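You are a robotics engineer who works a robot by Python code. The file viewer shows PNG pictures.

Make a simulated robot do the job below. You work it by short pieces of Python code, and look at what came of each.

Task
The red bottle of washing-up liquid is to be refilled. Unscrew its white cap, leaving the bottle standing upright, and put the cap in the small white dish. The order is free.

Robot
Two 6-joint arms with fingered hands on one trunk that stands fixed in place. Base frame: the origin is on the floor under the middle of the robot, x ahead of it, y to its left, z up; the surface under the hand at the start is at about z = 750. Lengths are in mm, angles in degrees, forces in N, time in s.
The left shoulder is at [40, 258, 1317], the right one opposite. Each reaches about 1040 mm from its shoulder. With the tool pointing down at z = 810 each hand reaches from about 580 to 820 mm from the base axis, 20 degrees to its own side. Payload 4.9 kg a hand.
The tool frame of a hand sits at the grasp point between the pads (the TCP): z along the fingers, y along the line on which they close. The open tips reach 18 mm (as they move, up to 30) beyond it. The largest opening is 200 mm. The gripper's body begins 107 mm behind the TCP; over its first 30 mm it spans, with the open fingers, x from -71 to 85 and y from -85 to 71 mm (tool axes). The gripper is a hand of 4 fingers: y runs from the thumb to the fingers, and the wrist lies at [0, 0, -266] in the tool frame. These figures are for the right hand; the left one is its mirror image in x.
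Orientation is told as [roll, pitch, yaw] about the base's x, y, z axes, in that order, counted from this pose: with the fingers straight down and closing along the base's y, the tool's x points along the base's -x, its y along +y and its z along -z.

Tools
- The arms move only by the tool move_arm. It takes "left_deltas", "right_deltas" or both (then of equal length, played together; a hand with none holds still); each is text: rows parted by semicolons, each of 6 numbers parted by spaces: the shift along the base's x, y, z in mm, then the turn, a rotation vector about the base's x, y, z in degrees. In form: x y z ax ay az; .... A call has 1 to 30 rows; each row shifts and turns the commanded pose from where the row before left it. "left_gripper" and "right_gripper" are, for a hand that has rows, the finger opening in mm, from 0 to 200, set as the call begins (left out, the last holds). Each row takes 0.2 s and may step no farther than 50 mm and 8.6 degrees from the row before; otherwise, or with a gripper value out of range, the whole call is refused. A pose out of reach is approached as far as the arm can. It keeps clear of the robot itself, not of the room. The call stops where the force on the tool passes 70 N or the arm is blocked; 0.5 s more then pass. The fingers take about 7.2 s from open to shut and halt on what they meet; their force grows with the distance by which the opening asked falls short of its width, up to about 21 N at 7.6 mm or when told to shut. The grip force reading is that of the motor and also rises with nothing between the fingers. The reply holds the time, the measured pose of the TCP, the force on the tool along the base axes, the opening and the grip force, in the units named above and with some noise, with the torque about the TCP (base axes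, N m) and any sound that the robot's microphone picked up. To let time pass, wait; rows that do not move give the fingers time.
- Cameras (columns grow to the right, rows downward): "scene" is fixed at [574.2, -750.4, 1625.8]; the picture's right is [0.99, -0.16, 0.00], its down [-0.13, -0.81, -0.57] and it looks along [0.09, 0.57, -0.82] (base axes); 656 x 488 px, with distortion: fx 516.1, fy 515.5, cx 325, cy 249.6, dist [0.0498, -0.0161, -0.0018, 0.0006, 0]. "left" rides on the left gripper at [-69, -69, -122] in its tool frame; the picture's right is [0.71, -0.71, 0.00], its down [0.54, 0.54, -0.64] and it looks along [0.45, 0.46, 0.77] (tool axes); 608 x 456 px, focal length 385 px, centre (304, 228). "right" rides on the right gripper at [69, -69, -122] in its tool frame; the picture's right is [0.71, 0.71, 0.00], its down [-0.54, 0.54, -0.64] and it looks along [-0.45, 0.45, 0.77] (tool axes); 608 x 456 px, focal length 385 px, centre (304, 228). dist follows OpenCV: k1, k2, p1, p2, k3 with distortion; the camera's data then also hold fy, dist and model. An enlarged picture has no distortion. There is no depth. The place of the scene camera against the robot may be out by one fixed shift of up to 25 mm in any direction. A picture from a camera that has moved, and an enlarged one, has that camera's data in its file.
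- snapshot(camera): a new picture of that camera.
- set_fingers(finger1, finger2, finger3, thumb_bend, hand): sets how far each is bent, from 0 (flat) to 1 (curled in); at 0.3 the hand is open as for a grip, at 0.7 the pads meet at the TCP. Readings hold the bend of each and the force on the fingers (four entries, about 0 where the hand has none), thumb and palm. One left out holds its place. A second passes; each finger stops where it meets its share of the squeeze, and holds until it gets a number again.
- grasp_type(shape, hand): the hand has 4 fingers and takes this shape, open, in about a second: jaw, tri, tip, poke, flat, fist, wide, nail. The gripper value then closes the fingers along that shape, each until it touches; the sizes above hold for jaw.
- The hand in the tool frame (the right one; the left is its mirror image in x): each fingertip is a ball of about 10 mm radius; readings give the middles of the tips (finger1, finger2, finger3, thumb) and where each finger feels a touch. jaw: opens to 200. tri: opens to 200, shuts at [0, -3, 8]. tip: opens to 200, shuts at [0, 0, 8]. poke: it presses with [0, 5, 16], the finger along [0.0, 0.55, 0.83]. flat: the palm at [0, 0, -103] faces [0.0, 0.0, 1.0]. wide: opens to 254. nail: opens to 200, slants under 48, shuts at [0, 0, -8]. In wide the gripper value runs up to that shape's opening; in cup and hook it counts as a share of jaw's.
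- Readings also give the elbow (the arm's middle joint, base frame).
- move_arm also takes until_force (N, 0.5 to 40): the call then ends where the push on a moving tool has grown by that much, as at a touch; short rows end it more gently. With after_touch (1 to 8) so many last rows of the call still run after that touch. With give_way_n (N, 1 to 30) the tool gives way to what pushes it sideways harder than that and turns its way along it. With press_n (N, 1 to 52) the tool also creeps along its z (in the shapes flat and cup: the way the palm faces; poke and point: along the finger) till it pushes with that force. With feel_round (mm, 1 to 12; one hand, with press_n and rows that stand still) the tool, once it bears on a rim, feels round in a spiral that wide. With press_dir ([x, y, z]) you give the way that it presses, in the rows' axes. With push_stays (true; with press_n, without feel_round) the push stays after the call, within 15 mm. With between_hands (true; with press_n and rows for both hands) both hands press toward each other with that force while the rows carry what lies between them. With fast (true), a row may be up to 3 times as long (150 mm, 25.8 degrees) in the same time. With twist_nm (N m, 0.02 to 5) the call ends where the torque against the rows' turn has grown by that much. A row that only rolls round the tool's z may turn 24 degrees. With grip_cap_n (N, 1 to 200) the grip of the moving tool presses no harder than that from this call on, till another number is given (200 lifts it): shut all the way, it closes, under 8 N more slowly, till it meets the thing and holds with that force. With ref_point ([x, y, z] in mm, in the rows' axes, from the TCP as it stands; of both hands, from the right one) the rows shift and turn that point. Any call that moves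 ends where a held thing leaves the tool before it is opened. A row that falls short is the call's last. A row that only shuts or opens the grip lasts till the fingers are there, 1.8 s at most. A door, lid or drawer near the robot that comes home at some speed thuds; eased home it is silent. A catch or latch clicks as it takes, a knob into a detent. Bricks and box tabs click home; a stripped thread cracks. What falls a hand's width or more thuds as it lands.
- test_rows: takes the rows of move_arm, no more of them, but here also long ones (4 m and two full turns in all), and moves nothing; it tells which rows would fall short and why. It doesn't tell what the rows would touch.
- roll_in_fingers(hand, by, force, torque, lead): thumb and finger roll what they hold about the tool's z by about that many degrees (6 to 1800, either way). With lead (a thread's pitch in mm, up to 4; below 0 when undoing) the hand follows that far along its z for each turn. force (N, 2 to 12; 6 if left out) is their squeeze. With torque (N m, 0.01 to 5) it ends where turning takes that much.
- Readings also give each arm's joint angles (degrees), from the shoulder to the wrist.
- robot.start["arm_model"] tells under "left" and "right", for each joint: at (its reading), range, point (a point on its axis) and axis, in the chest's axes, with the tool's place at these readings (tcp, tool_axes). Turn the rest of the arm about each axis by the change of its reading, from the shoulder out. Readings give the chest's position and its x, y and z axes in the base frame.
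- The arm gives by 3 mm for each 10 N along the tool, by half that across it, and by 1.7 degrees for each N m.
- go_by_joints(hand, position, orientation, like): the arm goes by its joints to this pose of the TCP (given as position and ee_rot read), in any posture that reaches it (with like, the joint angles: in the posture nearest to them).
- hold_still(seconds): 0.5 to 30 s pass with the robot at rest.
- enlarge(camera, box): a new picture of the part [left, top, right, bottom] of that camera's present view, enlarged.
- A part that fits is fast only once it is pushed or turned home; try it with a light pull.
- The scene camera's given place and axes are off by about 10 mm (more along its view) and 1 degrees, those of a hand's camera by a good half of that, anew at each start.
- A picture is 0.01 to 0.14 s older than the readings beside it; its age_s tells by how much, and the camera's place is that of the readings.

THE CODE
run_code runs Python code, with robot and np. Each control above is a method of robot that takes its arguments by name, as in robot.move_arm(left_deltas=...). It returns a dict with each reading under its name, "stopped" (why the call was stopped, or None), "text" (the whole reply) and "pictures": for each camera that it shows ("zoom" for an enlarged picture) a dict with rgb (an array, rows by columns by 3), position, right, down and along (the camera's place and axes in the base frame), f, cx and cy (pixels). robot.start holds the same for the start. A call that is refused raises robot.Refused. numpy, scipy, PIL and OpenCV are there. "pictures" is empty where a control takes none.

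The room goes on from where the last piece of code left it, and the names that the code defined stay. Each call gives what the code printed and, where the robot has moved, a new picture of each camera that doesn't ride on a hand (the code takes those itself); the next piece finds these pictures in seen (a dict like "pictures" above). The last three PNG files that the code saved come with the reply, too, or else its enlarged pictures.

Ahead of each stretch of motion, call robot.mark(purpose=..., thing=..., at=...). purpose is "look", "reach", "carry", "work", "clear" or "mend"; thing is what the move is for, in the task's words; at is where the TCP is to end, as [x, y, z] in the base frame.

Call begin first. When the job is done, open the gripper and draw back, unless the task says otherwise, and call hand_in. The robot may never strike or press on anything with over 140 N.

Request:
begin()

```text
The code runs in /workdir/runs/start0.
time_s: 0.0
left_position: [747.6, 35.9, 1069.9]
left_ee_rot: [0.1, 0.1, -23.9]
left_force: [0.1, 0.2, 0.6]
left_torque: [0.0, 0.04, -0.01]
left_opening: 200.0
left_gripper_force: 0.0
left_shape: jaw
left_bend: [0.3, 0.3, 0.3, 0.3]
left_finger forces: [0.1, 0.1, 0.1, 0.0, 0.0, 0.0]
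left_fingertips: [[-110.3, 0.1, 8.1], [0.6, 109.8, 8.3], [110.0, 0.2, 7.9], [0.2, -109.9, 8.4]]
left_joint angles: [68.0, -18.9, 0.0, 43.3, 51.8, -147.0, 140.3]
left_elbow: [379.3, 136.8, 1215.1]
right_position: [485.6, -552.7, 1200.9]
right_ee_rot: [-0.1, 0.0, -23.8]
right_force: [0.0, 0.3, 0.1]
right_torque: [0.01, 0.0, 0.0]
right_opening: 199.9
right_gripper_force: 0.2
right_shape: jaw
right_bend: [0.3, 0.3, 0.3, 0.3]
right_finger forces: [0.0, 0.0, 0.1, 0.1, 0.0, 0.0]
right_fingertips: [[109.3, 0.3, 8.4], [0.0, 108.8, 8.4], [-108.8, 0.2, 7.8], [0.0, -109.6, 8.6]]
right_joint angles: [-4.9, 122.4, 0.0, 98.2, -87.9, 96.8, 91.5]
right_elbow: [89.2, -574.6, 1511.6]
chest position: [0.6, 0.1, 1317.0]
chest axes: [[1.0, 0.0, 0.0], [0.0, 1.0, 0.0], [0.0, 0.0, 1.0]]
at 0 s; pictures: scene
```

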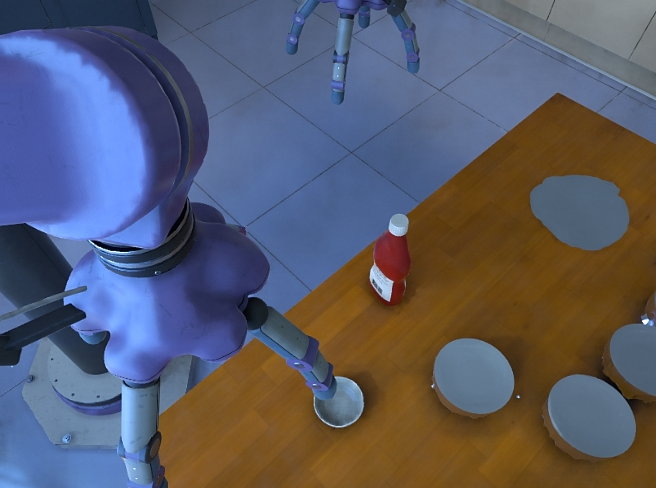

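```python
import json
from PIL import Image
print(robot.start.keys())
print(json.dumps(robot.start['arm_model']))
for k,v in robot.start['pictures'].items():
    print(k,{a:b for a,b in v.items() if a!='rgb'})
P={}
for c in ['left','right']:
    r=robot.snapshot(camera=c)
    P[c]=r['pictures'][c]
    print(c,{a:b for a,b in P[c].items() if a!='rgb'})
    Image.fromarray(P[c]['rgb']).save(c+'0.png')
r=robot.enlarge(camera='scene',box=[330,200,450,320])
Z=r['pictures']['zoom']
print({a:b for a,b in Z.items() if a!='rgb'},Z['rgb'].shape)
Image.fromarray(Z['rgb']).save('z0.png')
```

```text
dict_keys(['stopped', 'text', 'time_s', 'left_position', 'left_ee_rot', 'left_force', 'left_torque', 'left_opening', 'left_gripper_force', 'left_shape', 'left_bend', 'left_finger forces', 'left_fingertips', 'left_joint angles', 'left_elbow', 'right_position', 'right_ee_rot', 'right_force', 'right_torque', 'right_opening', 'right_gripper_force', 'right_shape', 'right_bend', 'right_finger forces', 'right_fingertips', 'right_joint angles', 'right_elbow', 'chest position', 'chest axes', 'pictures', 'arm_model'])
{"left": {"at": [68.04, -18.93, 0.0, 43.31, 51.78, -146.96, 140.26], "range": [[-66.0, 170.0], [-23.0, 147.0], [0.0, 0.0], [2.0, 144.0], [-164.0, 164.0], [-164.0, 164.0], [-172.0, 172.0]], "point": [[40.0, 181.6, 0.0], [40.0, 258.1, 0.0], [138.2, 221.8, -39.6], [379.6, 137.1, -101.6], [504.4, 99.7, -83.5], [746.5, 35.9, 19.0], [746.5, 35.9, -36.0]], "axis": [[0.0, -1.0, 0.0], [0.374, 0.0, 0.9274], [0.0, 0.0, 0.0], [-0.3008, -0.9459, 0.1213], [-0.8949, 0.236, -0.3787], [-0.833, -0.2374, 0.4997], [-0.0004, -0.0003, 1.0]], "slides": [false, false, false, false, false, false, false], "tcp": [746.6, 36.0, -246.7], "tool_axes": [[-0.9147, 0.4041, -0.0003], [0.4042, 0.9147, 0.0005], [0.0004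, 0.0003, -1.0]]}, "right": {"at": [-4.9, 122.37, 0.0, 98.25, -87.91, 96.82, 91.47], "range": [[-66.0, 170.0], [-23.0, 147.0], [0.0, 0.0], [2.0, 144.0], [-164.0, 164.0], [-164.0, 164.0], [-172.0, 172.0]], "point": [[40.0, -181.7, 0.0], [40.0, -258.1, 0.0], [45.1, -352.7, 59.7], [89.7, -573.3, 196.2], [220.6, -585.3, 192.6], [485.6, -552.5, 149.0], [485.6, -552.5, 94.0]], "axis": [[0.0, -1.0, 0.0], [-0.9963, 0.0, 0.0855], [0.0, 0.0, 0.0], [0.0722, 0.5353, 0.8415], [0.9795, 0.1211, -0.1611], [0.3293, 0.8009, -0.5002], [0.0001, 0.0, -1.0]], "slides": [false, false, false, false, false, false, false], "tcp": [485.6, -552.5, -116.7], "tool_axes": [[-0.9148, 0.404, -0.0001], [0.404, 0.9148, 0.0], [0.0001, 0.0, -1.0]]}}
scene {'position': array([ 574.2, -750.4, 1625.8]), 'right': array([ 0.9868, -0.1617,  0.    ]), 'down': array([-0.1325, -0.8087, -0.5732]), 'along': array([ 0.0927,  0.5656, -0.8194]), 'f': 516.1, 'cx': 325.0, 'cy': 249.6, 'fy': 515.5, 'dist': array([ 0.0498, -0.0161, -0.0018,  0.0006,  0.    ]), 'model': 'radial', 'age_s': 0.115}
right {'position': array([ 395. , -587.8, 1322.6]), 'right': array([-3.623e-01,  9.321e-01,  6.000e-04]), 'down': array([0.7142, 0.2772, 0.6426]), 'along': array([ 0.5988,  0.2332, -0.7662]), 'f': 385.0, 'cx': 304.0, 'cy': 228.0, 'age_s': 0.039}
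left {'position': array([ 781.1,  -55.1, 1192.1]), 'right': array([-9.325e-01, -3.612e-01, -2.000e-04]), 'down': array([-0.277 ,  0.7148,  0.6422]), 'along': array([-0.2318,  0.5989, -0.7665]), 'f': 385.0, 'cx': 304.0, 'cy': 228.0, 'age_s': 0.044}
left {'position': array([ 781.1,  -55.1, 1192.1]), 'right': array([-9.325e-01, -3.612e-01, -2.000e-04]), 'down': array([-0.277 ,  0.7148,  0.6422]), 'along': array([-0.2318,  0.5989, -0.7665]), 'f': 385.0, 'cx': 304.0, 'cy': 228.0, 'age_s': 0.044}
right {'position': array([ 395. , -587.8, 1322.6]), 'right': array([-3.623e-01,  9.321e-01,  6.000e-04]), 'down': array([0.7142, 0.2772, 0.6426]), 'along': array([ 0.5988,  0.2332, -0.7662]), 'f': 385.0, 'cx': 304.0, 'cy': 228.0, 'age_s': 0.039}
{'position': array([ 574.2, -750.4, 1625.8]), 'right': array([ 0.9868, -0.1617,  0.    ]), 'down': array([-0.1325, -0.8087, -0.5732]), 'along': array([ 0.0927,  0.5656, -0.8194]), 'f': 2101.6, 'cx': 64.1, 'cy': 201.9, 'age_s': 0.115} (489, 656, 3)
at 0 s; pictures: left0.png, right0.png, z0.png
```

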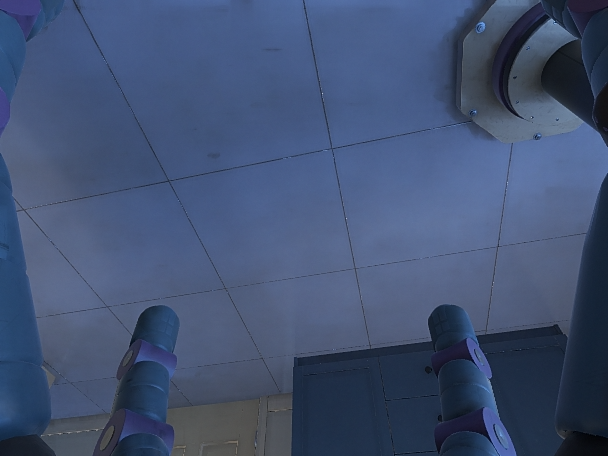

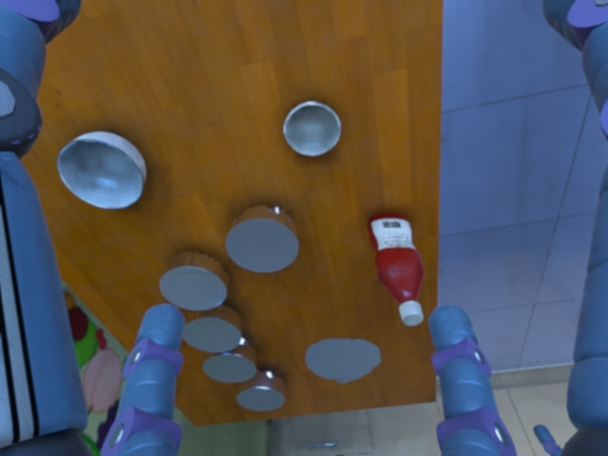

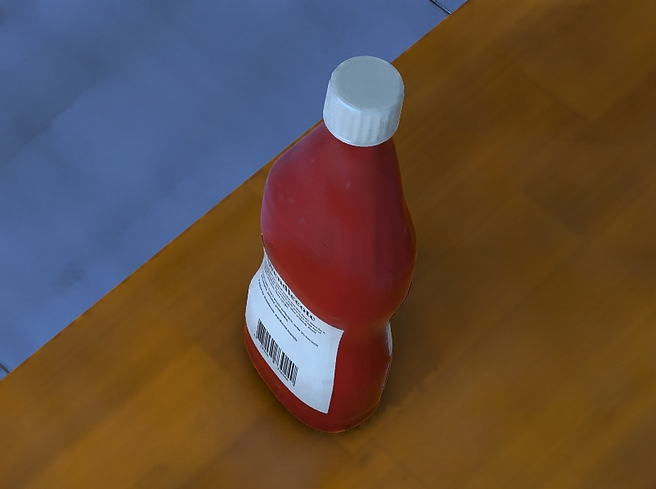

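```python
r=robot.enlarge(camera='right',box=[320,200,480,335]);ZR=r['pictures']['zoom']
Image.fromarray(ZR['rgb']).save('zr.png')
r=robot.enlarge(camera='right',box=[260,90,364,168]);ZRD=r['pictures']['zoom']
Image.fromarray(ZRD['rgb']).save('zrd.png')
r=robot.enlarge(camera='scene',box=[285,360,395,442]);ZD=r['pictures']['zoom']
Image.fromarray(ZD['rgb']).save('zd.png')
for z in (ZR,ZRD,ZD): print({a:b for a,b in z.items() if a!='rgb'},z['rgb'].shape)
```

```text
{'position': array([ 395. , -587.8, 1322.6]), 'right': array([-3.623e-01,  9.321e-01,  6.000e-04]), 'down': array([0.7142, 0.2772, 0.6426]), 'along': array([ 0.5988,  0.2332, -0.7662]), 'f': 1300.6, 'cx': -20.3, 'cy': 94.6, 'age_s': 0.039} (456, 608, 3)
{'position': array([ 395. , -587.8, 1322.6]), 'right': array([-3.623e-01,  9.321e-01,  6.000e-04]), 'down': array([0.7142, 0.2772, 0.6426]), 'along': array([ 0.5988,  0.2332, -0.7662]), 'f': 2251.0, 'cx': 257.2, 'cy': 806.8, 'age_s': 0.039} (456, 608, 3)
{'position': array([ 574.2, -750.4, 1625.8]), 'right': array([ 0.9868, -0.1617,  0.    ]), 'down': array([-0.1325, -0.8087, -0.5732]), 'along': array([ 0.0927,  0.5656, -0.8194]), 'f': 3086.1, 'cx': 238.7, 'cy': -658.8, 'age_s': 0.115} (489, 656, 3)
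at 0 s; pictures: zr.png, zrd.png, zd.png
```

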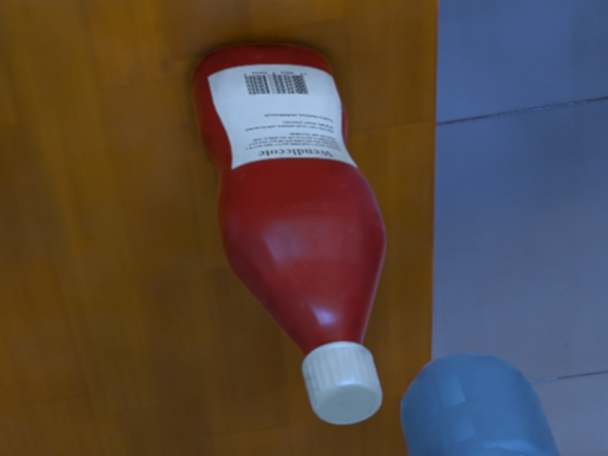

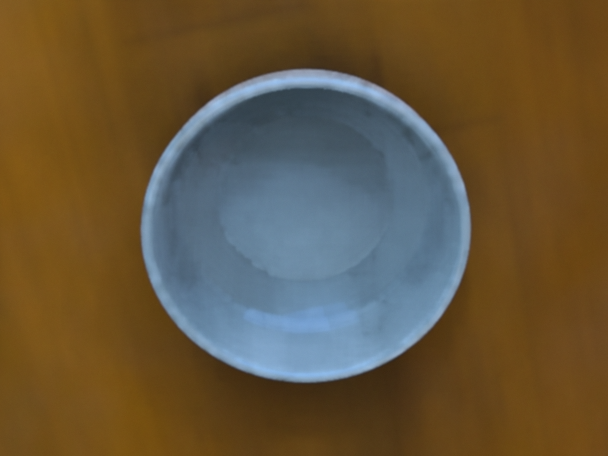

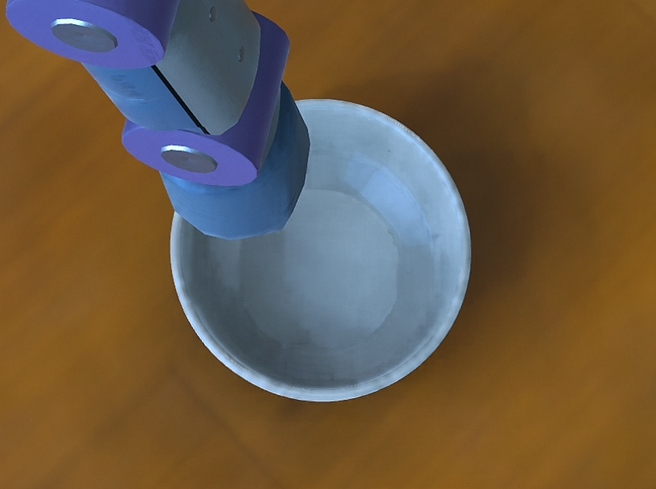

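```python
import cv2
def ray(p,u,v):
    if 'dist' in p:
        K=np.array([[p['f'],0,p['cx']],[0,p.get('fy',p['f']),p['cy']],[0,0,1]])
        x,y=cv2.undistortPoints(np.array([[[u,v]]],float),K,np.array(p['dist'],float))[0,0]
    else: x,y=(u-p['cx'])/p['f'],(v-p['cy'])/p['f']
    d=np.array(p['along'])+x*np.array(p['right'])+y*np.array(p['down'])
    return np.array(p['position'],float),d/np.linalg.norm(d)
def tri(*rs):
    A=np.zeros((3,3));b=np.zeros(3)
    for o,d in rs:
        M=np.eye(3)-np.outer(d,d);A+=M;b+=M@o
    X=np.linalg.solve(A,b)
    return X.round(1),[round(float(np.linalg.norm(np.cross(X-o,d))),1) for o,d in rs]
def onz(r,z):
    o,d=r;return (o+d*(z-o[2])/d[2]).round(1)
def proj(p,X):
    q=np.array(X,float)-p['position'];z=q@p['along']
    x,y=q@p['right']/z,q@p['down']/z
    return np.array([p['cx']+p['f']*x,p['cy']+p.get('fy',p['f'])*y]).T
S0=robot.start['pictures']['scene']
print('cap top',tri(ray(Z,366,83),ray(ZR,347,404)))
print('dish rim',tri(ray(ZD,320.5,250),ray(ZRD,306,226)))
print('dish bottom',tri(ray(ZD,318,268),ray(ZRD,302,204)))
print('label BR',tri(ray(Z,328,413),ray(ZR,208,76)))
print('label TR',tri(ray(Z,343,331),ray(ZR,232,169)))
print('label TL',tri(ray(Z,264,247),ray(ZR,357,167)))
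print('barcode BR',tri(ray(Z,295,387),ray(ZR,244,74)))
print('barcode TR',tri(ray(Z,298,368),ray(ZR,247,94)))
print('barcode TL',tri(ray(Z,260,319),ray(ZR,308,93)))
print('corner',tri(ray(S0,558,93),ray(P['right'],436,401)))
for uv in [(558,93),(410,210),(170,405)]: print(onz(ray(S0,*uv),750))
for uv in [(443,0),(439,240),(436,401)]: print(onz(ray(P['right'],*uv),750))
from scipy.spatial.transform import Rotation as Rot
R0=np.diag([-1.,1,-1])
def Rof(e): return Rot.from_euler('xyz',e,degrees=True).as_matrix()@R0
for h in ['left','right']:
    R=Rof(robot.start[h+'_ee_rot']);p=np.array(robot.start[h+'_position'])
    T=np.array(robot.start[h+'_fingertips'])@R.T+p
    print(h,T.round(),proj(S0,T).round(),proj(P['right'],T).round())
```

```text
cap top (array([ 774.6, -265.6,  974.1]), [1.9, 1.9])
dish rim (array([ 642.1, -473.3,  762.2]), [5.4, 5.4])
dish bottom (array([ 641.3, -474.6,  751.2]), [5.3, 5.3])
label BR (array([ 772.4, -301.5,  767.7]), [4.6, 4.6])
label TR (array([ 771.5, -300.6,  841.8]), [3.3, 3.3])
label TL (array([ 748. , -245.3,  839.1]), [0.9, 0.9])
barcode BR (array([ 759.2, -288.2,  774.4]), [3.7, 3.7])
barcode TR (array([ 758.7, -289.4,  792.9]), [4.3, 4.3])
barcode TL (array([ 748.1, -258.2,  789.7]), [3.6, 3.6])
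corner (array([1332.2,  217.3,  763.7]), [7.4, 7.4])
[1346.2  243.4  750. ]
[873.5 -71.7 750. ]
[ 360.9 -422.2  750. ]
[ 417.5 -385.3  750. ]
[ 774.2 -151.3  750. ]
[1349.5  224.9  750. ]
left [[ 848.   -9. 1062.]
 [ 792.  137. 1062.]
 [ 647.   81. 1062.]
 [ 703.  -64. 1061.]] [[411.  72.]
 [362.  28.]
 [291.  53.]
 [335. 101.]] [[542. 429.]
 [641. 429.]
 [708. 379.]
 [590. 378.]]
right [[ 386. -508. 1192.]
 [ 529. -453. 1192.]
 [ 585. -596. 1193.]
 [ 441. -653. 1192.]] [[ 80. 334.]
 [233. 264.]
 [309. 392.]
 [135. 492.]] [[568.  -5.]
 [443. 318.]
 [163. 320.]
 [ 38.  -7.]]
at 0 s; pictures: none, as the robot has not moved
```

```python
r=robot.enlarge(camera='scene',box=[270,0,430,120]);ZF=r['pictures']['zoom']
Image.fromarray(ZF['rgb']).resize((1312,978),Image.LANCZOS).save('zf.png')
print({a:b for a,b in ZF.items() if a!='rgb'})
R=Rof(robot.start['left_ee_rot']);p=np.array(robot.start['left_position'])
TL=np.array(robot.start['left_fingertips'])@R.T+p
print(proj(ZF,TL)*2)
Image.fromarray(P['right']['rgb']).resize((1216,912),Image.LANCZOS).save('r2.png')
Image.fromarray(Z['rgb']).resize((1312,978),Image.LANCZOS).save('z2.png')
```

```text
{'position': array([ 574.2, -750.4, 1625.8]), 'right': array([ 0.9868, -0.1617,  0.    ]), 'down': array([-0.1325, -0.8087, -0.5732]), 'along': array([ 0.0927,  0.5656, -0.8194]), 'f': 2127.3, 'cx': 225.8, 'cy': 1018.1, 'age_s': 0.115}
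[[1158.40749627  569.39932823]
 [ 758.78001317  208.09650549]
 [ 168.57519117  410.36654928]
 [ 530.88642978  811.80942599]]
at 0 s; pictures: zf.png, r2.png, z2.png
```

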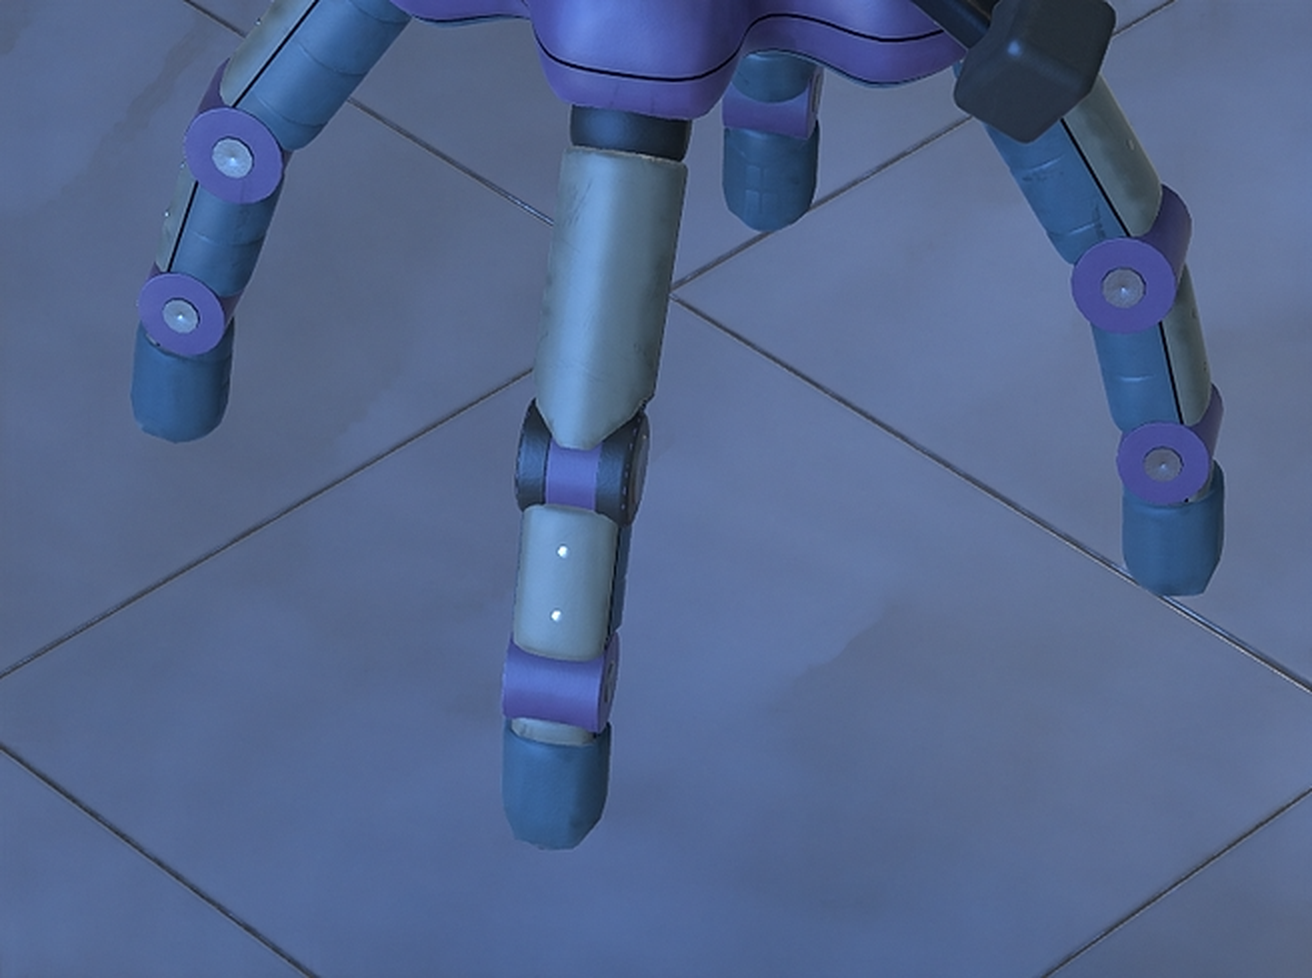

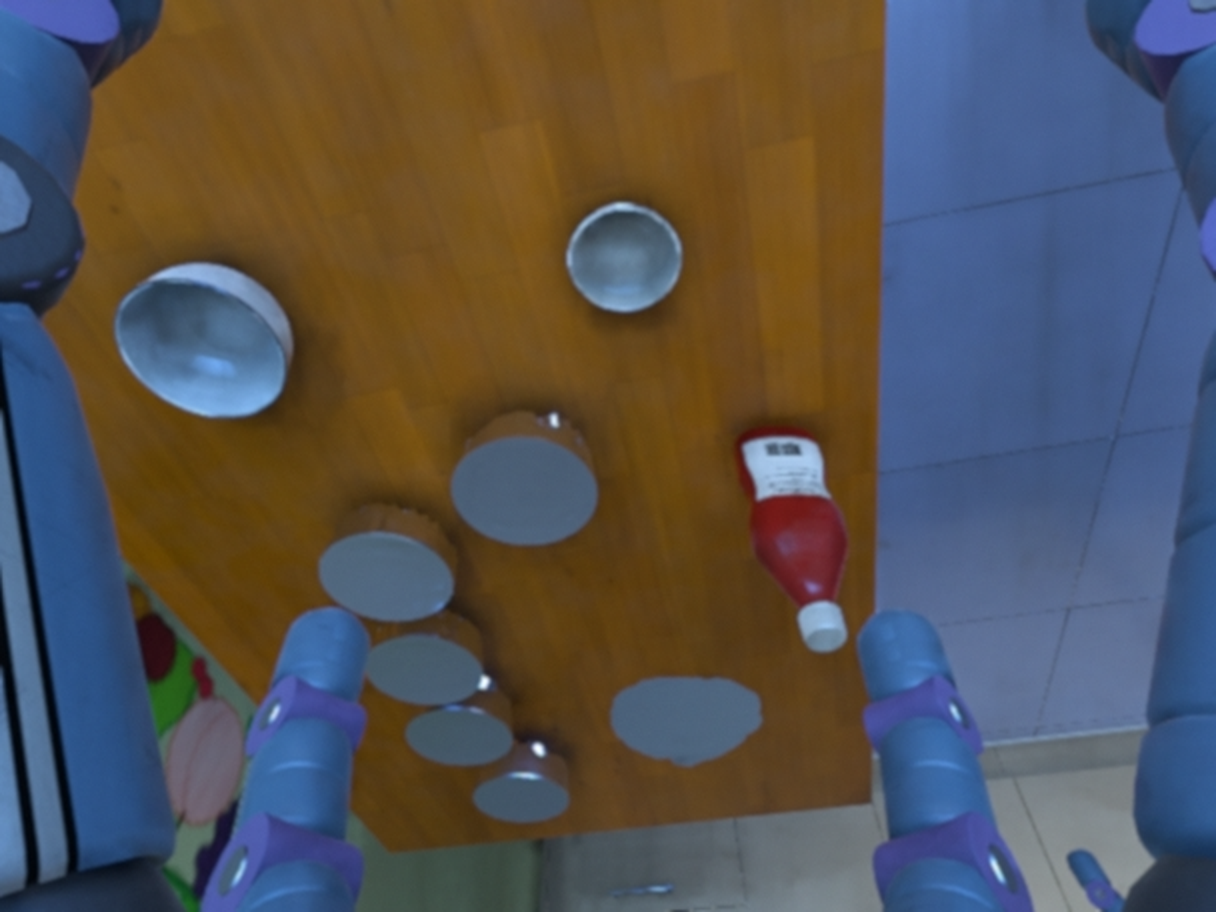

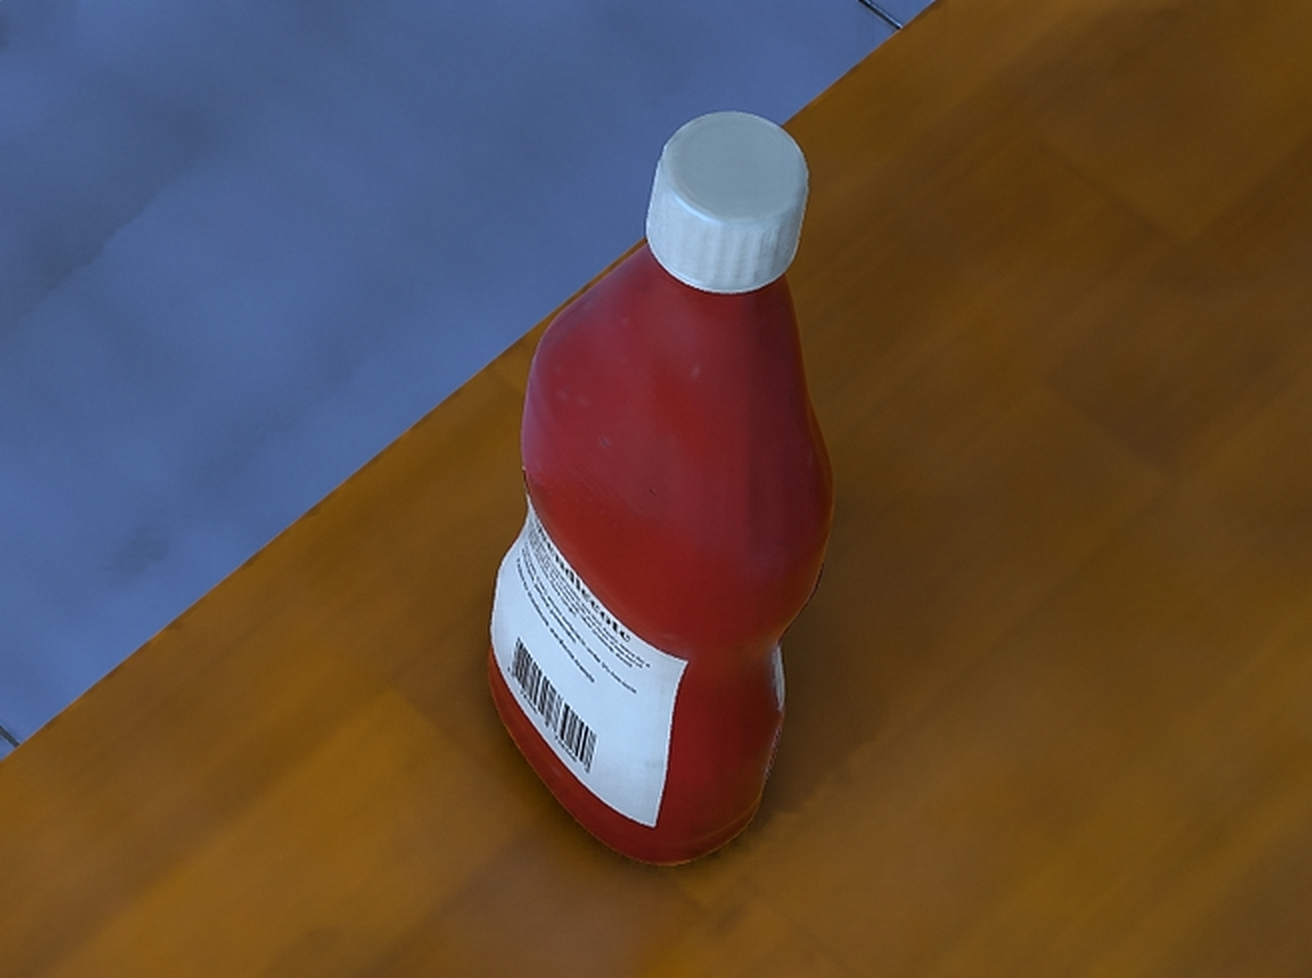

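```python
from scipy.optimize import least_squares
def corr(p,c):
    # c: shift (camera axes) and rotvec (deg, camera axes)
    q=dict(p);M=np.array([p['right'],p['down'],p['along']]).T
    q['position']=np.array(p['position'])+M@c[:3]
    M2=M@Rot.from_rotvec(np.radians(c[3:6])).as_matrix()
    q['right'],q['down'],q['along']=M2.T
    return q
def projd(p,X):
    q=np.array(X,float)-p['position'];z=q@p['along']
    x,y=q@p['right']/z,q@p['down']/z
    if 'dist' in p:
        k1,k2,p1,p2,k3=p['dist'];r2=x*x+y*y;s=1+k1*r2+k2*r2*r2
        x,y=x*s+2*p1*x*y+p2*(r2+2*x*x),y*s+p1*(r2+2*y*y)+2*p2*x*y
    return np.array([p['cx']+p['f']*x,p['cy']+p.get('fy',p['f'])*y]).T
R=Rof(robot.start['right_ee_rot']);p=np.array(robot.start['right_position'])
TR=np.array(robot.start['right_fingertips'])@R.T+p
PR=P['right']
known=[('s',ZF,(586,274.5),TL[0],3),('s',ZF,(384.5,93.5),TL[1],3),('s',ZF,(89.5,197.5),TL[2],3),('s',ZF,(276.5,399.5),TL[3],3),
('s',ZD,(240,168),TR[2],10),('r',PR,(448.5,323.5),TR[1],3),('r',PR,(164,322.5),TR[2],3),('r',PR,(540,431),TL[0],1)]
pts={'cap':[('s',Z,(366.5,83),1.5),('r',ZR,(347,404),1.5)],
'dish':[('s',ZD,(320.5,250),2),('r',ZRD,(306,226),2)],
'dishb':[('s',ZD,(318,268),4),('r',ZRD,(302,204),5)],
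'lBR':[('s',Z,(328,413),1),('r',ZR,(208,76),1)],
'lTR':[('s',Z,(343,330),1),('r',ZR,(232,169),1)],
'lTL':[('s',Z,(264,247),2),('r',ZR,(357,167),2)],
'bBR':[('s',Z,(295,387),1.5),('r',ZR,(244,74),1.5)],
'bTR':[('s',Z,(298,368),1.5),('r',ZR,(247,94),1.5)],
'bTL':[('s',Z,(259,319),1.5),('r',ZR,(308,93),1.5)],
'corner':[('s',S0,(558,93),1),('r',PR,(435.5,401.5),1)]}
def BA(known,pts,extra=None):
    names=list(pts)
    def unpack(x): return {'s':x[:6],'r':x[6:12],'l':x[12:18]},{n:x[18+3*i:21+3*i] for i,n in enumerate(names)}
    def res(x):
        C,X=unpack(x);r=[]
        r+=list(C['s']/[12,12,16,.7,.7,.7]);r+=list(C['r']/[4,4,5,.45,.45,.45]);r+=list(C['l']/[4,4,5,.45,.45,.45])
        for c,p,uv,T,s in known: r+=list((projd(corr(p,C[c]),T)-uv)/s)
        for n in names:
            for c,p,uv,s in pts[n]: r+=list((projd(corr(p,C[c]),X[n])-uv)/s)
        r.append((X['corner'][2]-750)/5)
        return r
    x0=np.concatenate([np.zeros(18)]+[tri(*[ray(p,*uv) for c,p,uv,s in pts[n]])[0] for n in names])
    s=least_squares(res,x0);C,X=unpack(s.x)
    sd=np.sqrt(np.diag(np.linalg.inv(s.jac.T@s.jac)));_,SD=unpack(sd)
    print('cost',s.cost,{k:v.round(2) for k,v in C.items()})
    for n in names: print(n,X[n].round(1),SD[n].round(1))
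    print(np.round(s.fun[18:],1))
    return C,X
C,X=BA(known,pts)
Zc=corr(Z,C['s']);ZRc=corr(ZR,C['r'])
print('cap dia',np.linalg.norm(onz(ray(Zc,329,83),X['cap'][2])-onz(ray(Zc,404,87),X['cap'][2])))
print('dish dia',np.linalg.norm(onz(ray(corr(ZD,C['s']),170,250),X['dish'][2])-onz(ray(corr(ZD,C['s']),471,250),X['dish'][2])))
for uv in [(558,93),(410,210),(170,405)]: print(onz(ray(corr(S0,C['s']),*uv),750))
for uv in [(443,0),(439,240),(436,401)]: print(onz(ray(corr(PR,C['r']),*uv),750))
```

```text
cost 22.334745158209476 {'s': array([-15.81,  -3.61,  -9.99,  -0.57,   0.5 ,   0.69]), 'r': array([-2.17, -1.28,  3.31, -0.06,  0.32, -0.31]), 'l': array([ 0., -0., -0., -0., -0., -0.])}
cap [ 765.  -273.3  979.3] [1.9 2.2 2.7]
dish [ 629.6 -482.6  785.2] [2.6 2.3 6.9]
dishb [ 628.9 -484.   774.6] [2.9 2.7 8.3]
lBR [ 761.  -311.7  779.8] [3.  3.  5.5]
lTR [ 760.4 -310.   852. ] [2.5 2.5 4.2]
lTL [ 736.9 -256.8  850.1] [2.6 3.3 4.9]
bBR [ 747.6 -299.1  787.1] [3.  3.2 5.7]
bTR [ 747.3 -299.9  804.9] [2.9 3.1 5.4]
bTL [ 736.2 -270.2  803.1] [2.8 3.3 5.3]
corner [1343.   224.4  750.7] [7.1 7.3 4.6]
[-0.2 -0.2 -0.6  0.3  1.   0.3  0.4 -0.5 -0.6 -0.3 -0.6 -0.4 -0.6 -0.
  0.7 -0.   0.1  0.4  0.4  0.2  0.  -0.  -0.  -0.   0.  -0.1 -0.1 -0.1
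  0.1  0.7  0.7  0.5  0.1  0.3  0.3  0.2 -1.1 -3.6 -3.5 -1.9 -0.  -0.1
 -0.1 -0.1  0.2  0.8  0.8  0.5  0.1  0.5  0.5  0.3 -0.3 -0.7 -0.7 -0.5
  0.1]
cap dia 29.395407804621467
dish dia 83.71857619429511
[1343.1  222.4  750. ]
[867.4 -82.7 750. ]
[ 346.8 -425.2  750. ]
[ 418.1 -387.1  750. ]
[ 771.4 -151.2  750. ]
[1342.6  228.9  750. ]
at 0 s; pictures: none, as the robot has not moved
```

```python
pts.pop('lTL',None)
C,X=BA(known,pts)
Zc=corr(Z,C['s']);ZRc=corr(ZR,C['r'])
for uv in [(558,93),(410,210),(170,405)]: print(onz(ray(corr(S0,C['s']),*uv),750))
for uv in [(0,380),(466,0)]: print(onz(ray(Zc,*uv),750))
for uv in [(443,0),(439,240),(436,401)]: print(onz(ray(corr(PR,C['r']),*uv),750))
from PIL import ImageDraw
def draw(p,rings,name,sc=2,ptsx=()):
    im=Image.fromarray(p['rgb']).resize((p['rgb'].shape[1]*sc,p['rgb'].shape[0]*sc),Image.LANCZOS);d=ImageDraw.Draw(im)
    for Xs in rings:
        uv=projd(p,Xs)*sc; d.line([tuple(a) for a in uv],fill=(0,255,0),width=1)
    for x in ptsx:
        u,v=projd(p,x)*sc; d.ellipse([u-3,v-3,u+3,v+3],outline=(255,255,0))
    im.save(name)
def ring(c,z,a,b,yaw,n=2.):
    t=np.linspace(0,2*np.pi,60);y=np.radians(yaw)
    u=np.array([np.cos(y),np.sin(y),0]);v=np.array([-np.sin(y),np.cos(y),0])
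    cs=np.sign(np.cos(t))*abs(np.cos(t))**(2/n);sn=np.sign(np.sin(t))*abs(np.sin(t))**(2/n)
    return np.array([c[0],c[1],z])+np.outer(b*cs,u)+np.outer(a*sn,v)
c=X['cap'];yaw=17
rings=[ring(c,c[2],14.7,14.7,0),ring(c,c[2]-22,15,15,0),ring(c,755,42,25,yaw,2.5),ring(c,850,36,23,yaw,2.5),ring(c,885,41,25,yaw,2.5)]
draw(Zc,rings,'a.png');draw(ZRc,rings,'b.png')
```

```text
cost 6.1043086008141465 {'s': array([-16.55,  -3.42,  -9.41,  -0.56,   0.59,   0.57]), 'r': array([-2.21, -1.16,  2.53,  0.04,  0.41, -0.13]), 'l': array([ 0., -0., -0., -0.,  0.,  0.])}
cap [ 765.9 -271.9  977.8] [1.9 2.2 2.8]
dish [ 631.4 -480.3  777.3] [2.7 2.4 7.2]
dishb [ 630.7 -481.6  766.4] [3.  2.8 8.7]
lBR [ 763.4 -308.4  774. ] [3.1 3.1 5.7]
lTR [ 762.2 -307.4  848. ] [2.6 2.6 4.3]
bBR [ 749.9 -295.8  781.6] [3.1 3.3 5.9]
bTR [ 749.4 -296.8  799.8] [2.9 3.2 5.5]
bTL [ 738.2 -266.9  798.2] [2.8 3.4 5.5]
corner [1345.   226.6  749.7] [7.1 7.4 4.6]
[-0.2 -0.1 -0.5  0.3  0.9  0.   0.3 -0.6 -0.8 -0.3 -0.9 -0.5 -0.5  0.2
  0.5 -0.4  0.   0.1  0.1  0.  -0.   0.2  0.1  0.1  0.  -0.1 -0.1 -0.1
  0.   0.3  0.3  0.2 -0.  -0.1 -0.1 -0.1 -0.1 -0.5 -0.5 -0.3  0.1  0.4
  0.4  0.3 -0.  -0.  -0.  -0.  -0.3 -0.5 -0.7 -0.2 -0.1]
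[1344.7  224.2  750. ]
[868.3 -82.4 750. ]
[ 348.3 -425.8  750. ]
[ 617.7 -250.9  750. ]
[906.4 -60.  750. ]
[ 416.4 -385.7  750. ]
[ 770.4 -150.3  750. ]
[1341.3  228.3  750. ]
at 0 s; pictures: a.png, b.png
```

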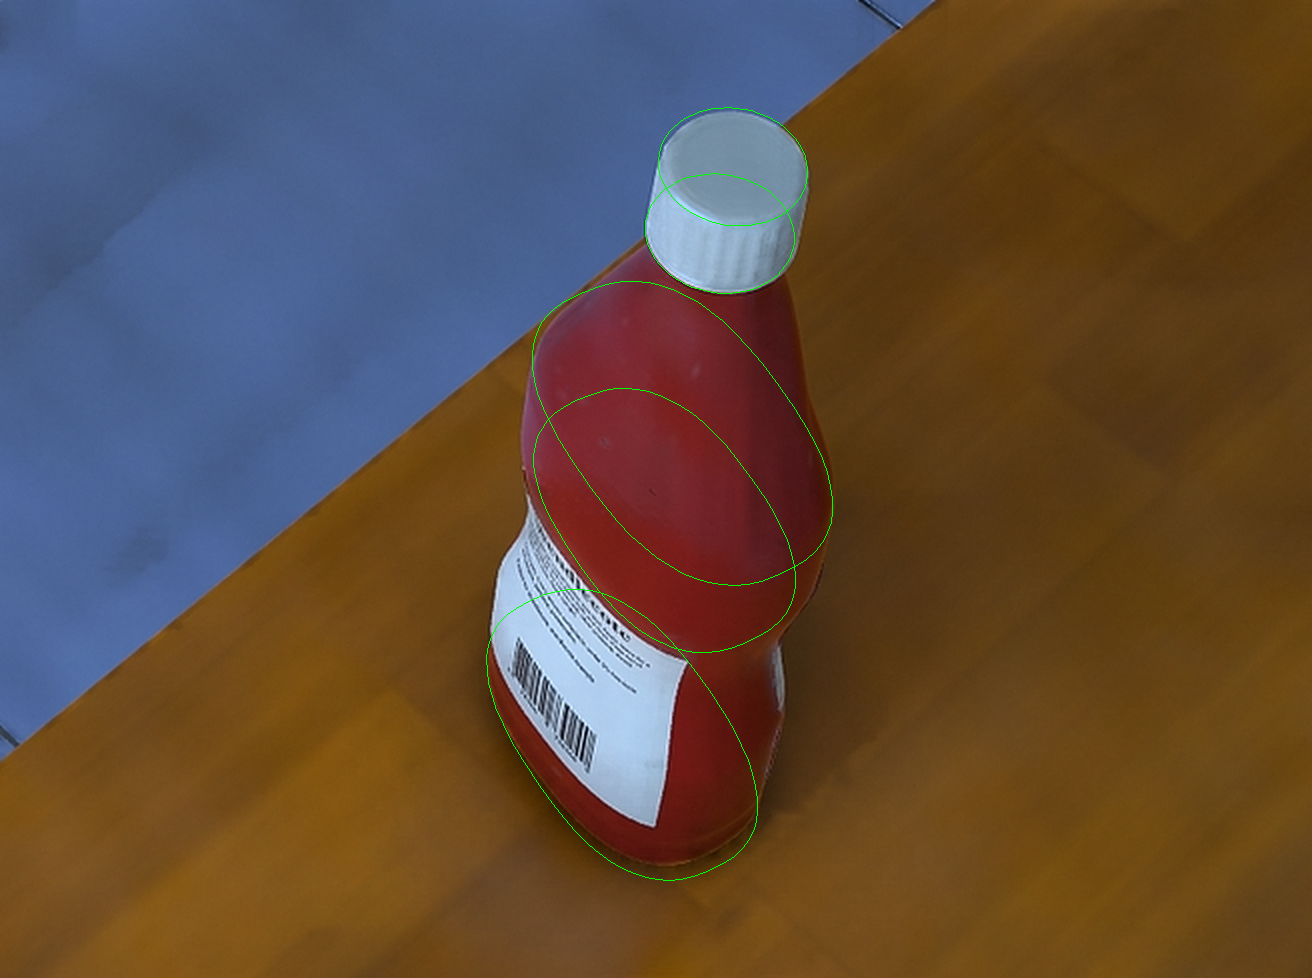

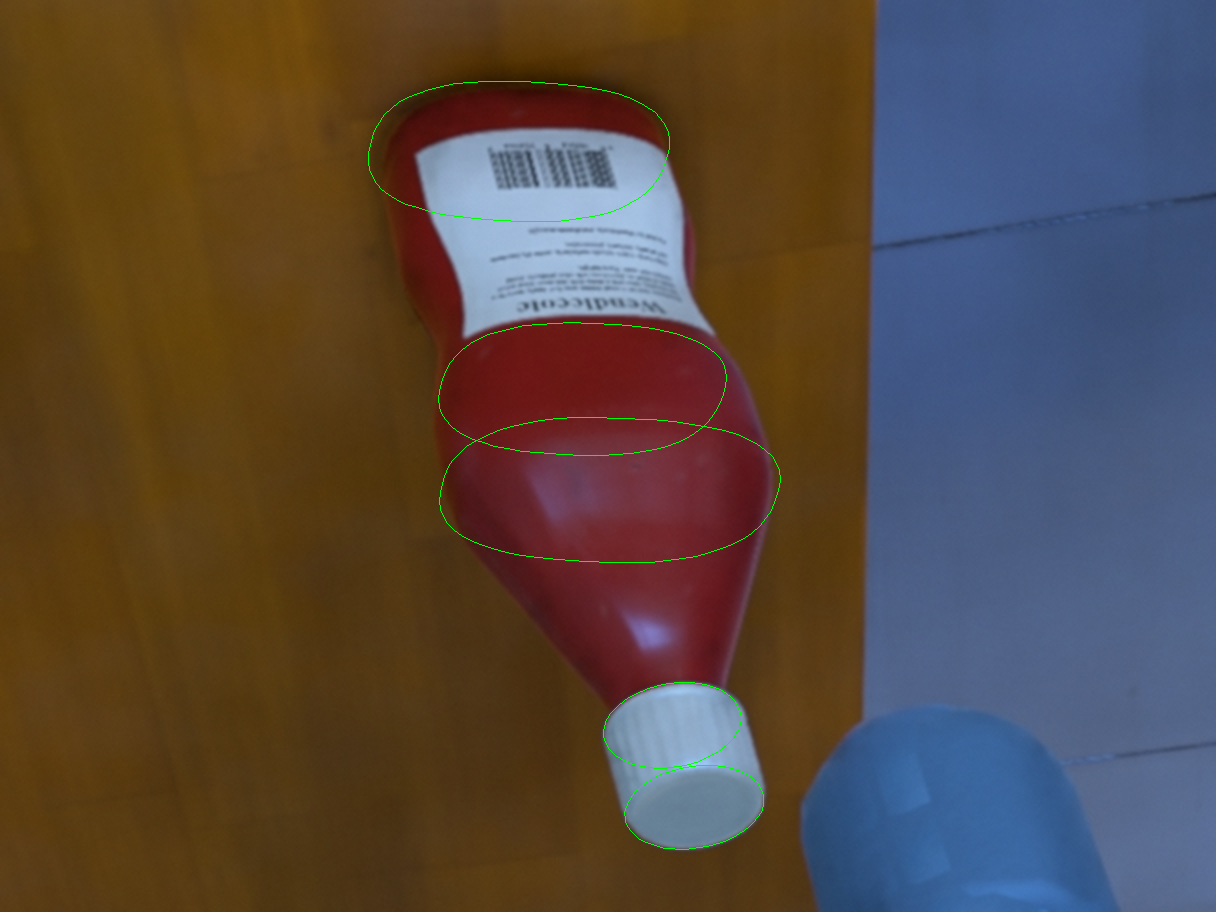

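```python
AM=robot.start['arm_model'];CH=np.array([0,0,1317.])
def fk(h,q,full=False):
    m=AM[h];Rt=np.eye(3);t=np.zeros(3);ps=[]
    for i in range(7):
        a=np.array(m['axis'][i]);pt=np.array(m['point'][i]);ps.append(Rt@pt+t+CH)
        if np.linalg.norm(a)<.5: continue
        Ri=Rot.from_rotvec(a/np.linalg.norm(a)*np.radians(q[i]-m['at'][i])).as_matrix()
        t=t+Rt@(pt-Ri@pt);Rt=Rt@Ri
    p=Rt@np.array(m['tcp'])+t+CH;R=Rt@np.array(m['tool_axes']).T
    return (p,R,np.array(ps)) if full else (p,R)
IDX=[0,1,3,4,5,6]
def ik(h,p,R,q0):
    q0=np.array(q0,float)
    def f(x):
        q=q0.copy();q[IDX]=x;pp,RR=fk(h,q)
        return np.r_[pp-p,300*Rot.from_matrix(RR@R.T).as_rotvec(),1e-3*(x-q0[IDX])]
    s=least_squares(f,q0[IDX],method='lm');q=q0.copy();q[IDX]=s.x
    return q,np.linalg.norm(s.fun[:6])
def margin(h,q):
    r=np.array(AM[h]['range'])[IDX];x=np.array(q)[IDX];return np.minimum(x-r[:,0],r[:,1]-x).min()
def Rside(head,pitch,roll):
    hd,pt=np.radians([head,pitch])
    z=np.array([np.cos(hd)*np.cos(pt),np.sin(hd)*np.cos(pt),-np.sin(pt)])
    y=np.array([-np.sin(hd),np.cos(hd),0]);x=np.cross(y,z)
    return np.array([x,y,z]).T@Rot.from_euler('z',roll,degrees=True).as_matrix()
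def interp(p0,Ra,p1,Rb,n):
    rv=Rot.from_matrix(Rb@Ra.T).as_rotvec()
    return [(p0+(p1-p0)*s,Rot.from_rotvec(rv*s).as_matrix()@Ra) for s in np.linspace(0,1,n+1)[1:]]
st=robot.start
pL=np.array(st['left_position']);RL=Rof(st['left_ee_rot']);qL=st['left_joint angles']
pR=np.array(st['right_position']);RR=Rof(st['right_ee_rot']);qR=st['right_joint angles']
print(fk('left',qL),RL)
B=np.array([766,-272,0.])
for head,pitch,zc in [(-52,22,835),(-55,25,835),(-50,20,835),(-55,22,840)]:
  for roll in [45,135,-45,-135]:
    Rg=Rside(head,pitch,roll);pg=B+[0,0,zc]-8*Rg[:,2];pp=pg-90*Rg[:,2]
    q=qL;mm=999;mj=0
    for p_,R_ in interp(pL,RL,pp,Rg,15)+interp(pp,Rg,pg,Rg,5):
        q2,e=ik('left',p_,R_,q);mj=max(mj,abs(q2-q).max());q=q2;mm=min(mm,margin('left',q))
    print(head,pitch,zc,roll,'turn',np.degrees(Rot.from_matrix(Rg@RL.T).magnitude()).round(),'cam',(pg+Rg@[-69,-69,-122]).round(),q.round(),round(e,1),'margin',round(mm),'step',round(mj))
for yaw in [-24,-45,-60,-75,-90]:
    q=qR
    for p_,R_ in interp(pR,RR,B+[0,0,974],Rof([0,0,yaw]),10): q,e=ik('right',p_,R_,q)
    print(yaw,q.round(),round(e,1))
```

```text
(array([ 746.44329251,   36.46279783, 1069.69743131]), array([[-9.14974751e-01,  4.03577297e-01, -7.11385616e-04],
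       [ 4.03476566e-01,  9.14974901e-01,  8.17361561e-04],
       [ 9.25336540e-04,  5.24676473e-04, -9.99999538e-01]])) [[-9.14252563e-01  4.05143755e-01 -8.88565828e-04]
 [ 4.05140970e-01  9.14251329e-01  2.30277739e-03]
 [ 1.74532837e-03  1.74532571e-03 -9.99996954e-01]]
-52 22 835 45 turn 97.0 cam [ 615. -237.  884.] [ 38. -27.   0.  31.  59. -32. -29.] 0.0 margin -12 step 13
-52 22 835 135 turn 166.0 cam [ 669. -148.  793.] [  38.  -27.    0.   31.   59.  -32. -119.] 0.0 margin -23 step 17
-52 22 835 -45 turn 70.0 cam [ 714. -206.  974.] [ 38. -27.   0.  31.  59. -32.  61.] 0.0 margin -6 step 11
-52 22 835 -135 turn 121.0 cam [ 769. -117.  884.] [ 38. -27.   0.  31.  59. -32. 151.] 0.0 margin -5 step 11
-55 25 835 45 turn 97.0 cam [ 618. -231.  890.] [ 41. -26.   0.  29.  56. -36. -24.] 0.0 margin -10 step 12
-55 25 835 135 turn 168.0 cam [ 675. -142.  802.] [  41.  -26.    0.   29.   56.  -36. -114.] 0.0 margin -21 step 17
-55 25 835 -45 turn 66.0 cam [ 722. -209.  978.] [ 41. -26.   0.  29.  56. -36.  66.] 0.0 margin -5 step 11
-55 25 835 -135 turn 117.0 cam [ 778. -120.  890.] [ 41. -26.   0.  29.  56. -36. 156.] 0.0 margin -5 step 11
-50 20 835 45 turn 96.0 cam [ 613. -241.  879.] [ 37. -27.   0.  32.  63. -29. -34.] 0.0 margin -13 step 14
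-50 20 835 135 turn 165.0 cam [ 666. -153.  788.] [  37.  -27.    0.   32.   63.  -29. -124.] 0.0 margin -24 step 18
-50 20 835 -45 turn 72.0 cam [ 709. -204.  971.] [ 37. -27.   0.  32.  63. -29.  56.] 0.0 margin -6 step 10
-50 20 835 -135 turn 123.0 cam [ 762. -116.  879.] [ 37. -27.   0.  32.  63. -29. 146.] 0.0 margin -6 step 10
-55 22 840 45 turn 99.0 cam [ 617. -229.  889.] [ 40. -26.   0.  30.  62. -35. -30.] 0.0 margin -10 step 12
-55 22 840 135 turn 168.0 cam [ 676. -143.  798.] [  40.  -26.    0.   30.   62.  -35. -120.] 0.0 margin -22 step 17
-55 22 840 -45 turn 69.0 cam [ 718. -203.  979.] [ 40. -26.   0.  30.  62. -35.  60.] 0.0 margin -4 step 11
-55 22 840 -135 turn 119.0 cam [ 777. -117.  889.] [ 40. -26.   0.  30.  62. -35. 150.] 0.0 margin -4 step 11
-24 [-71. 179.   0.  48. -20.  71.  93.] 0.0
-45 [-71. 179.   0.  48. -20.  71. 114.] 0.0
-60 [-71. 179.   0.  48. -20.  71. 129.] 0.0
-75 [-71. 179.   0.  48. -20.  71. 144.] 0.0
-90 [-71. 179.   0.  48. -20.  71. 159.] 0.0
at 0 s; pictures: none, as the robot has not moved
```

```python
rng=np.random.default_rng(0)
def allik(h,p,R,n=40):
    out=[];r=np.array(AM[h]['range'])
    for i in range(n):
        q,e=ik(h,p,R,rng.uniform(r[:,0],r[:,1]))
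        q=(q+180)%360-180
        if e<1 and not any(abs(q-o).max()<2 for o in out): out.append(q)
    return sorted(out,key=lambda q:-margin(h,q))
for nm,p_ in [('start',pR),('cap',B+[0,0,974]),('above',B+[0,0,1040]),('dish',np.array([631,-480,785.])),('abovedish',np.array([631,-480,900.]))]:
    print(nm)
    for q in allik('right',p_,Rof([0,0,-24])):
        print('  ',q.round(),round(margin('right',q)),'elbow',fk('right',q,True)[2][3].round())
print('left')
for zc in [835,860]:
  for head in [-40,-50,-55,-60]:
    for pitch in [10,20,30,40]:
        Rg=Rside(head,pitch,-45);pg=B+[0,0,zc]-8*Rg[:,2]
        q,e=ik('left',pg,Rg,[38,-22,0,31,59,-32,61])
        print(zc,head,pitch,q.round(1),round(e,1))
```

```text
start
   [ -5. 122.   0.  98. -88.  97.  92.] 25 elbow [  90. -573. 1513.]
   [ -5. 122.   0.  98. 151. -97. -30.] 13 elbow [  90. -573. 1513.]
   [159.  45.   0. -79. 110.  93.  78.] -81 elbow [ 103. -521. 1577.]
   [159.  45.   0. -79. -15. -93. -47.] -81 elbow [ 103. -521. 1577.]
cap
   [ 59.   1.   0.  48. 129. 137.  61.] 24 elbow [ 376. -266. 1153.]
   [  59.    1.    0.   48.   52. -137.  -15.] 24 elbow [ 376. -266. 1153.]
   [ 99.   1.   0. -29. 156.  83.  89.] -31 elbow [ 404. -265. 1407.]
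   [ 99.   1.   0. -29.  24. -83. -43.] -31 elbow [ 404. -265. 1407.]
   [-71. 179.   0.  48. -20.  71.  93.] -32 elbow [ 404. -266. 1407.]
   [ -71.  179.    0.   48. -161.  -71.  -47.] -32 elbow [ 404. -266. 1407.]
   [-111.  179.    0.  -29.  -41.  121.   71.] -45 elbow [ 376. -265. 1153.]
   [-111.  179.    0.  -29. -138. -121.  -25.] -45 elbow [ 376. -265. 1153.]
above
   [  63.    1.    0.   50.   62. -150.   -5.] 14 elbow [ 388. -266. 1178.]
   [ 63.   1.   0.  50. 119. 150.  52.] 14 elbow [ 388. -266. 1178.]
   [-65. 179.   0.  50. -22.  77.  92.] -32 elbow [ 392. -266. 1445.]
   [ -65.  179.    0.   50. -159.  -77.  -45.] -32 elbow [ 392. -266. 1445.]
   [105.   1.   0. -31. 154.  88.  87.] -33 elbow [ 392. -266. 1445.]
   [105.   1.   0. -31.  26. -88. -41.] -33 elbow [ 392. -266. 1445.]
   [-107.  179.    0.  -31.  -47.  131.   65.] -41 elbow [ 388. -266. 1178.]
   [-107.  179.    0.  -31. -132. -131.  -19.] -41 elbow [ 388. -266. 1178.]
dish
   [  30.   23.    0.   65.   60. -119.  -35.] 45 elbow [ 240. -403. 1035.]
   [ 30.  23.   0.  65. 159. 119.  64.] 5 elbow [ 240. -403. 1035.]
   [-78. 157.   0.  65. -18.  42.  87.] -12 elbow [ 383. -403. 1354.]
   [ -78.  157.    0.   65. -177.  -42.  -71.] -13 elbow [ 383. -403. 1354.]
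   [ 91.  21.   0. -46. 166.  53.  80.] -48 elbow [ 389. -390. 1355.]
   [ 91.  21.   0. -46.  13. -53. -73.] -48 elbow [ 389. -390. 1355.]
   [-139.  159.    0.  -46.  -19.  107.   66.] -73 elbow [ 243. -390. 1031.]
   [-139.  159.    0.  -46. -130. -107.  -46.] -73 elbow [ 243. -390. 1031.]
abovedish
   [  33.   26.    0.   76.   79. -143.  -16.] 21 elbow [ 252. -423. 1055.]
   [ 33.  26.   0.  76. 147. 143.  51.] 17 elbow [ 252. -423. 1055.]
   [-62. 154.   0.  76. -31.  48.  92.] -7 elbow [ 351. -423. 1445.]
   [-62. 154.   0.  76. 174. -48. -63.] -10 elbow [ 351. -423. 1445.]
   [107.  23.   0. -56. 156.  58.  82.] -58 elbow [ 359. -404. 1448.]
   [107.  23.   0. -56.   7. -58. -67.] -58 elbow [ 359. -404. 1448.]
   [-136.  157.    0.  -56.  -29.  129.   55.] -70 elbow [ 257. -404. 1049.]
left
835 -40 10 [ 34.6 -28.7   0.   26.6 116.  -20.3   0.2] 0.0
835 -40 20 [ 31.3 -31.    0.   37.8  46.3 -17.5  65.7] 0.0
835 -40 30 [ 33.6 -32.7   0.   39.9  13.5 -27.8 103.1] 0.0
835 -40 40 [ 40.1 -33.5   0.   35.2   2.8 -38.8 121.4] 0.0
835 -50 10 [ 46.3 -24.8   0.    9.8 118.8 -32.6   5.9] 0.1
835 -50 20 [ 36.8 -27.3   0.   32.2  62.9 -29.   56.1] 0.0
835 -50 30 [ 38.4 -29.1   0.   35.2  35.  -35.2  85.7] 0.0
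835 -50 40 [ 44.7 -30.3   0.   30.3  20.9 -42.5 104.3] 0.0
835 -55 10 [ 47.3 -23.6   0.    9.7 111.6 -37.1  14.6] 7.0
835 -55 20 [ 41.6 -25.3   0.   25.5  71.5 -33.8  50.5] 0.0
835 -55 30 [ 42.3 -27.2   0.   30.1  44.3 -38.4  78.3] 0.0
835 -55 40 [ 48.9 -28.6   0.   24.4  29.6 -43.4  96. ] 0.0
835 -60 10 [ 48.4 -22.5   0.    9.7 106.5 -41.8  21.3] 15.5
835 -60 20 [ 51.5 -23.5   0.    9.7  86.3 -36.9  38.1] 2.0
835 -60 30 [ 48.8 -25.4   0.   20.3  54.9 -40.   69. ] 0.0
835 -60 40 [ 58.1 -26.9   0.    9.7  41.2 -40.2  83.7] 1.3
860 -40 10 [ 29.8 -30.2   0.   37.3  91.7 -19.   22.1] 0.0
860 -40 20 [ 28.7 -32.5   0.   44.7  35.7 -21.8  77. ] 0.0
860 -40 30 [ 31.7 -34.1   0.   45.8  11.7 -32.7 105.9] 0.0
860 -40 40 [ 38.3 -34.7   0.   41.1   3.  -44.  122.4] 0.0
860 -50 10 [ 35.6 -26.3   0.   31.3  90.7 -31.3  31.1] 0.0
860 -50 20 [ 33.7 -28.5   0.   40.3  53.5 -32.9  66.5] 0.0
860 -50 30 [ 36.2 -30.3   0.   41.8  31.4 -40.2  91. ] 0.0
860 -50 40 [ 42.4 -31.4   0.   37.2  19.7 -48.2 107.4] 0.0
860 -55 10 [ 40.9 -24.4   0.   23.8  96.  -37.1  29.8] 0.0
860 -55 20 [ 37.5 -26.5   0.   35.6  61.3 -37.7  62.2] 0.0
860 -55 30 [ 39.6 -28.4   0.   37.8  39.9 -43.6  84.8] 0.0
860 -55 40 [ 45.7 -29.6   0.   33.1  27.4 -49.9 100.6] 0.0
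860 -60 10 [ 49.9 -22.6   0.    9.7 105.7 -42.6  23.6] 3.6
860 -60 20 [ 42.8 -24.6   0.   28.2  69.6 -41.9  56.8] 0.0
860 -60 30 [ 44.  -26.5   0.   31.7  48.1 -46.3  78.5] 0.0
860 -60 40 [ 50.4 -27.9   0.   26.3  35.2 -50.6  93.4] 0.0
at 0 s; pictures: none, as the robot has not moved
```

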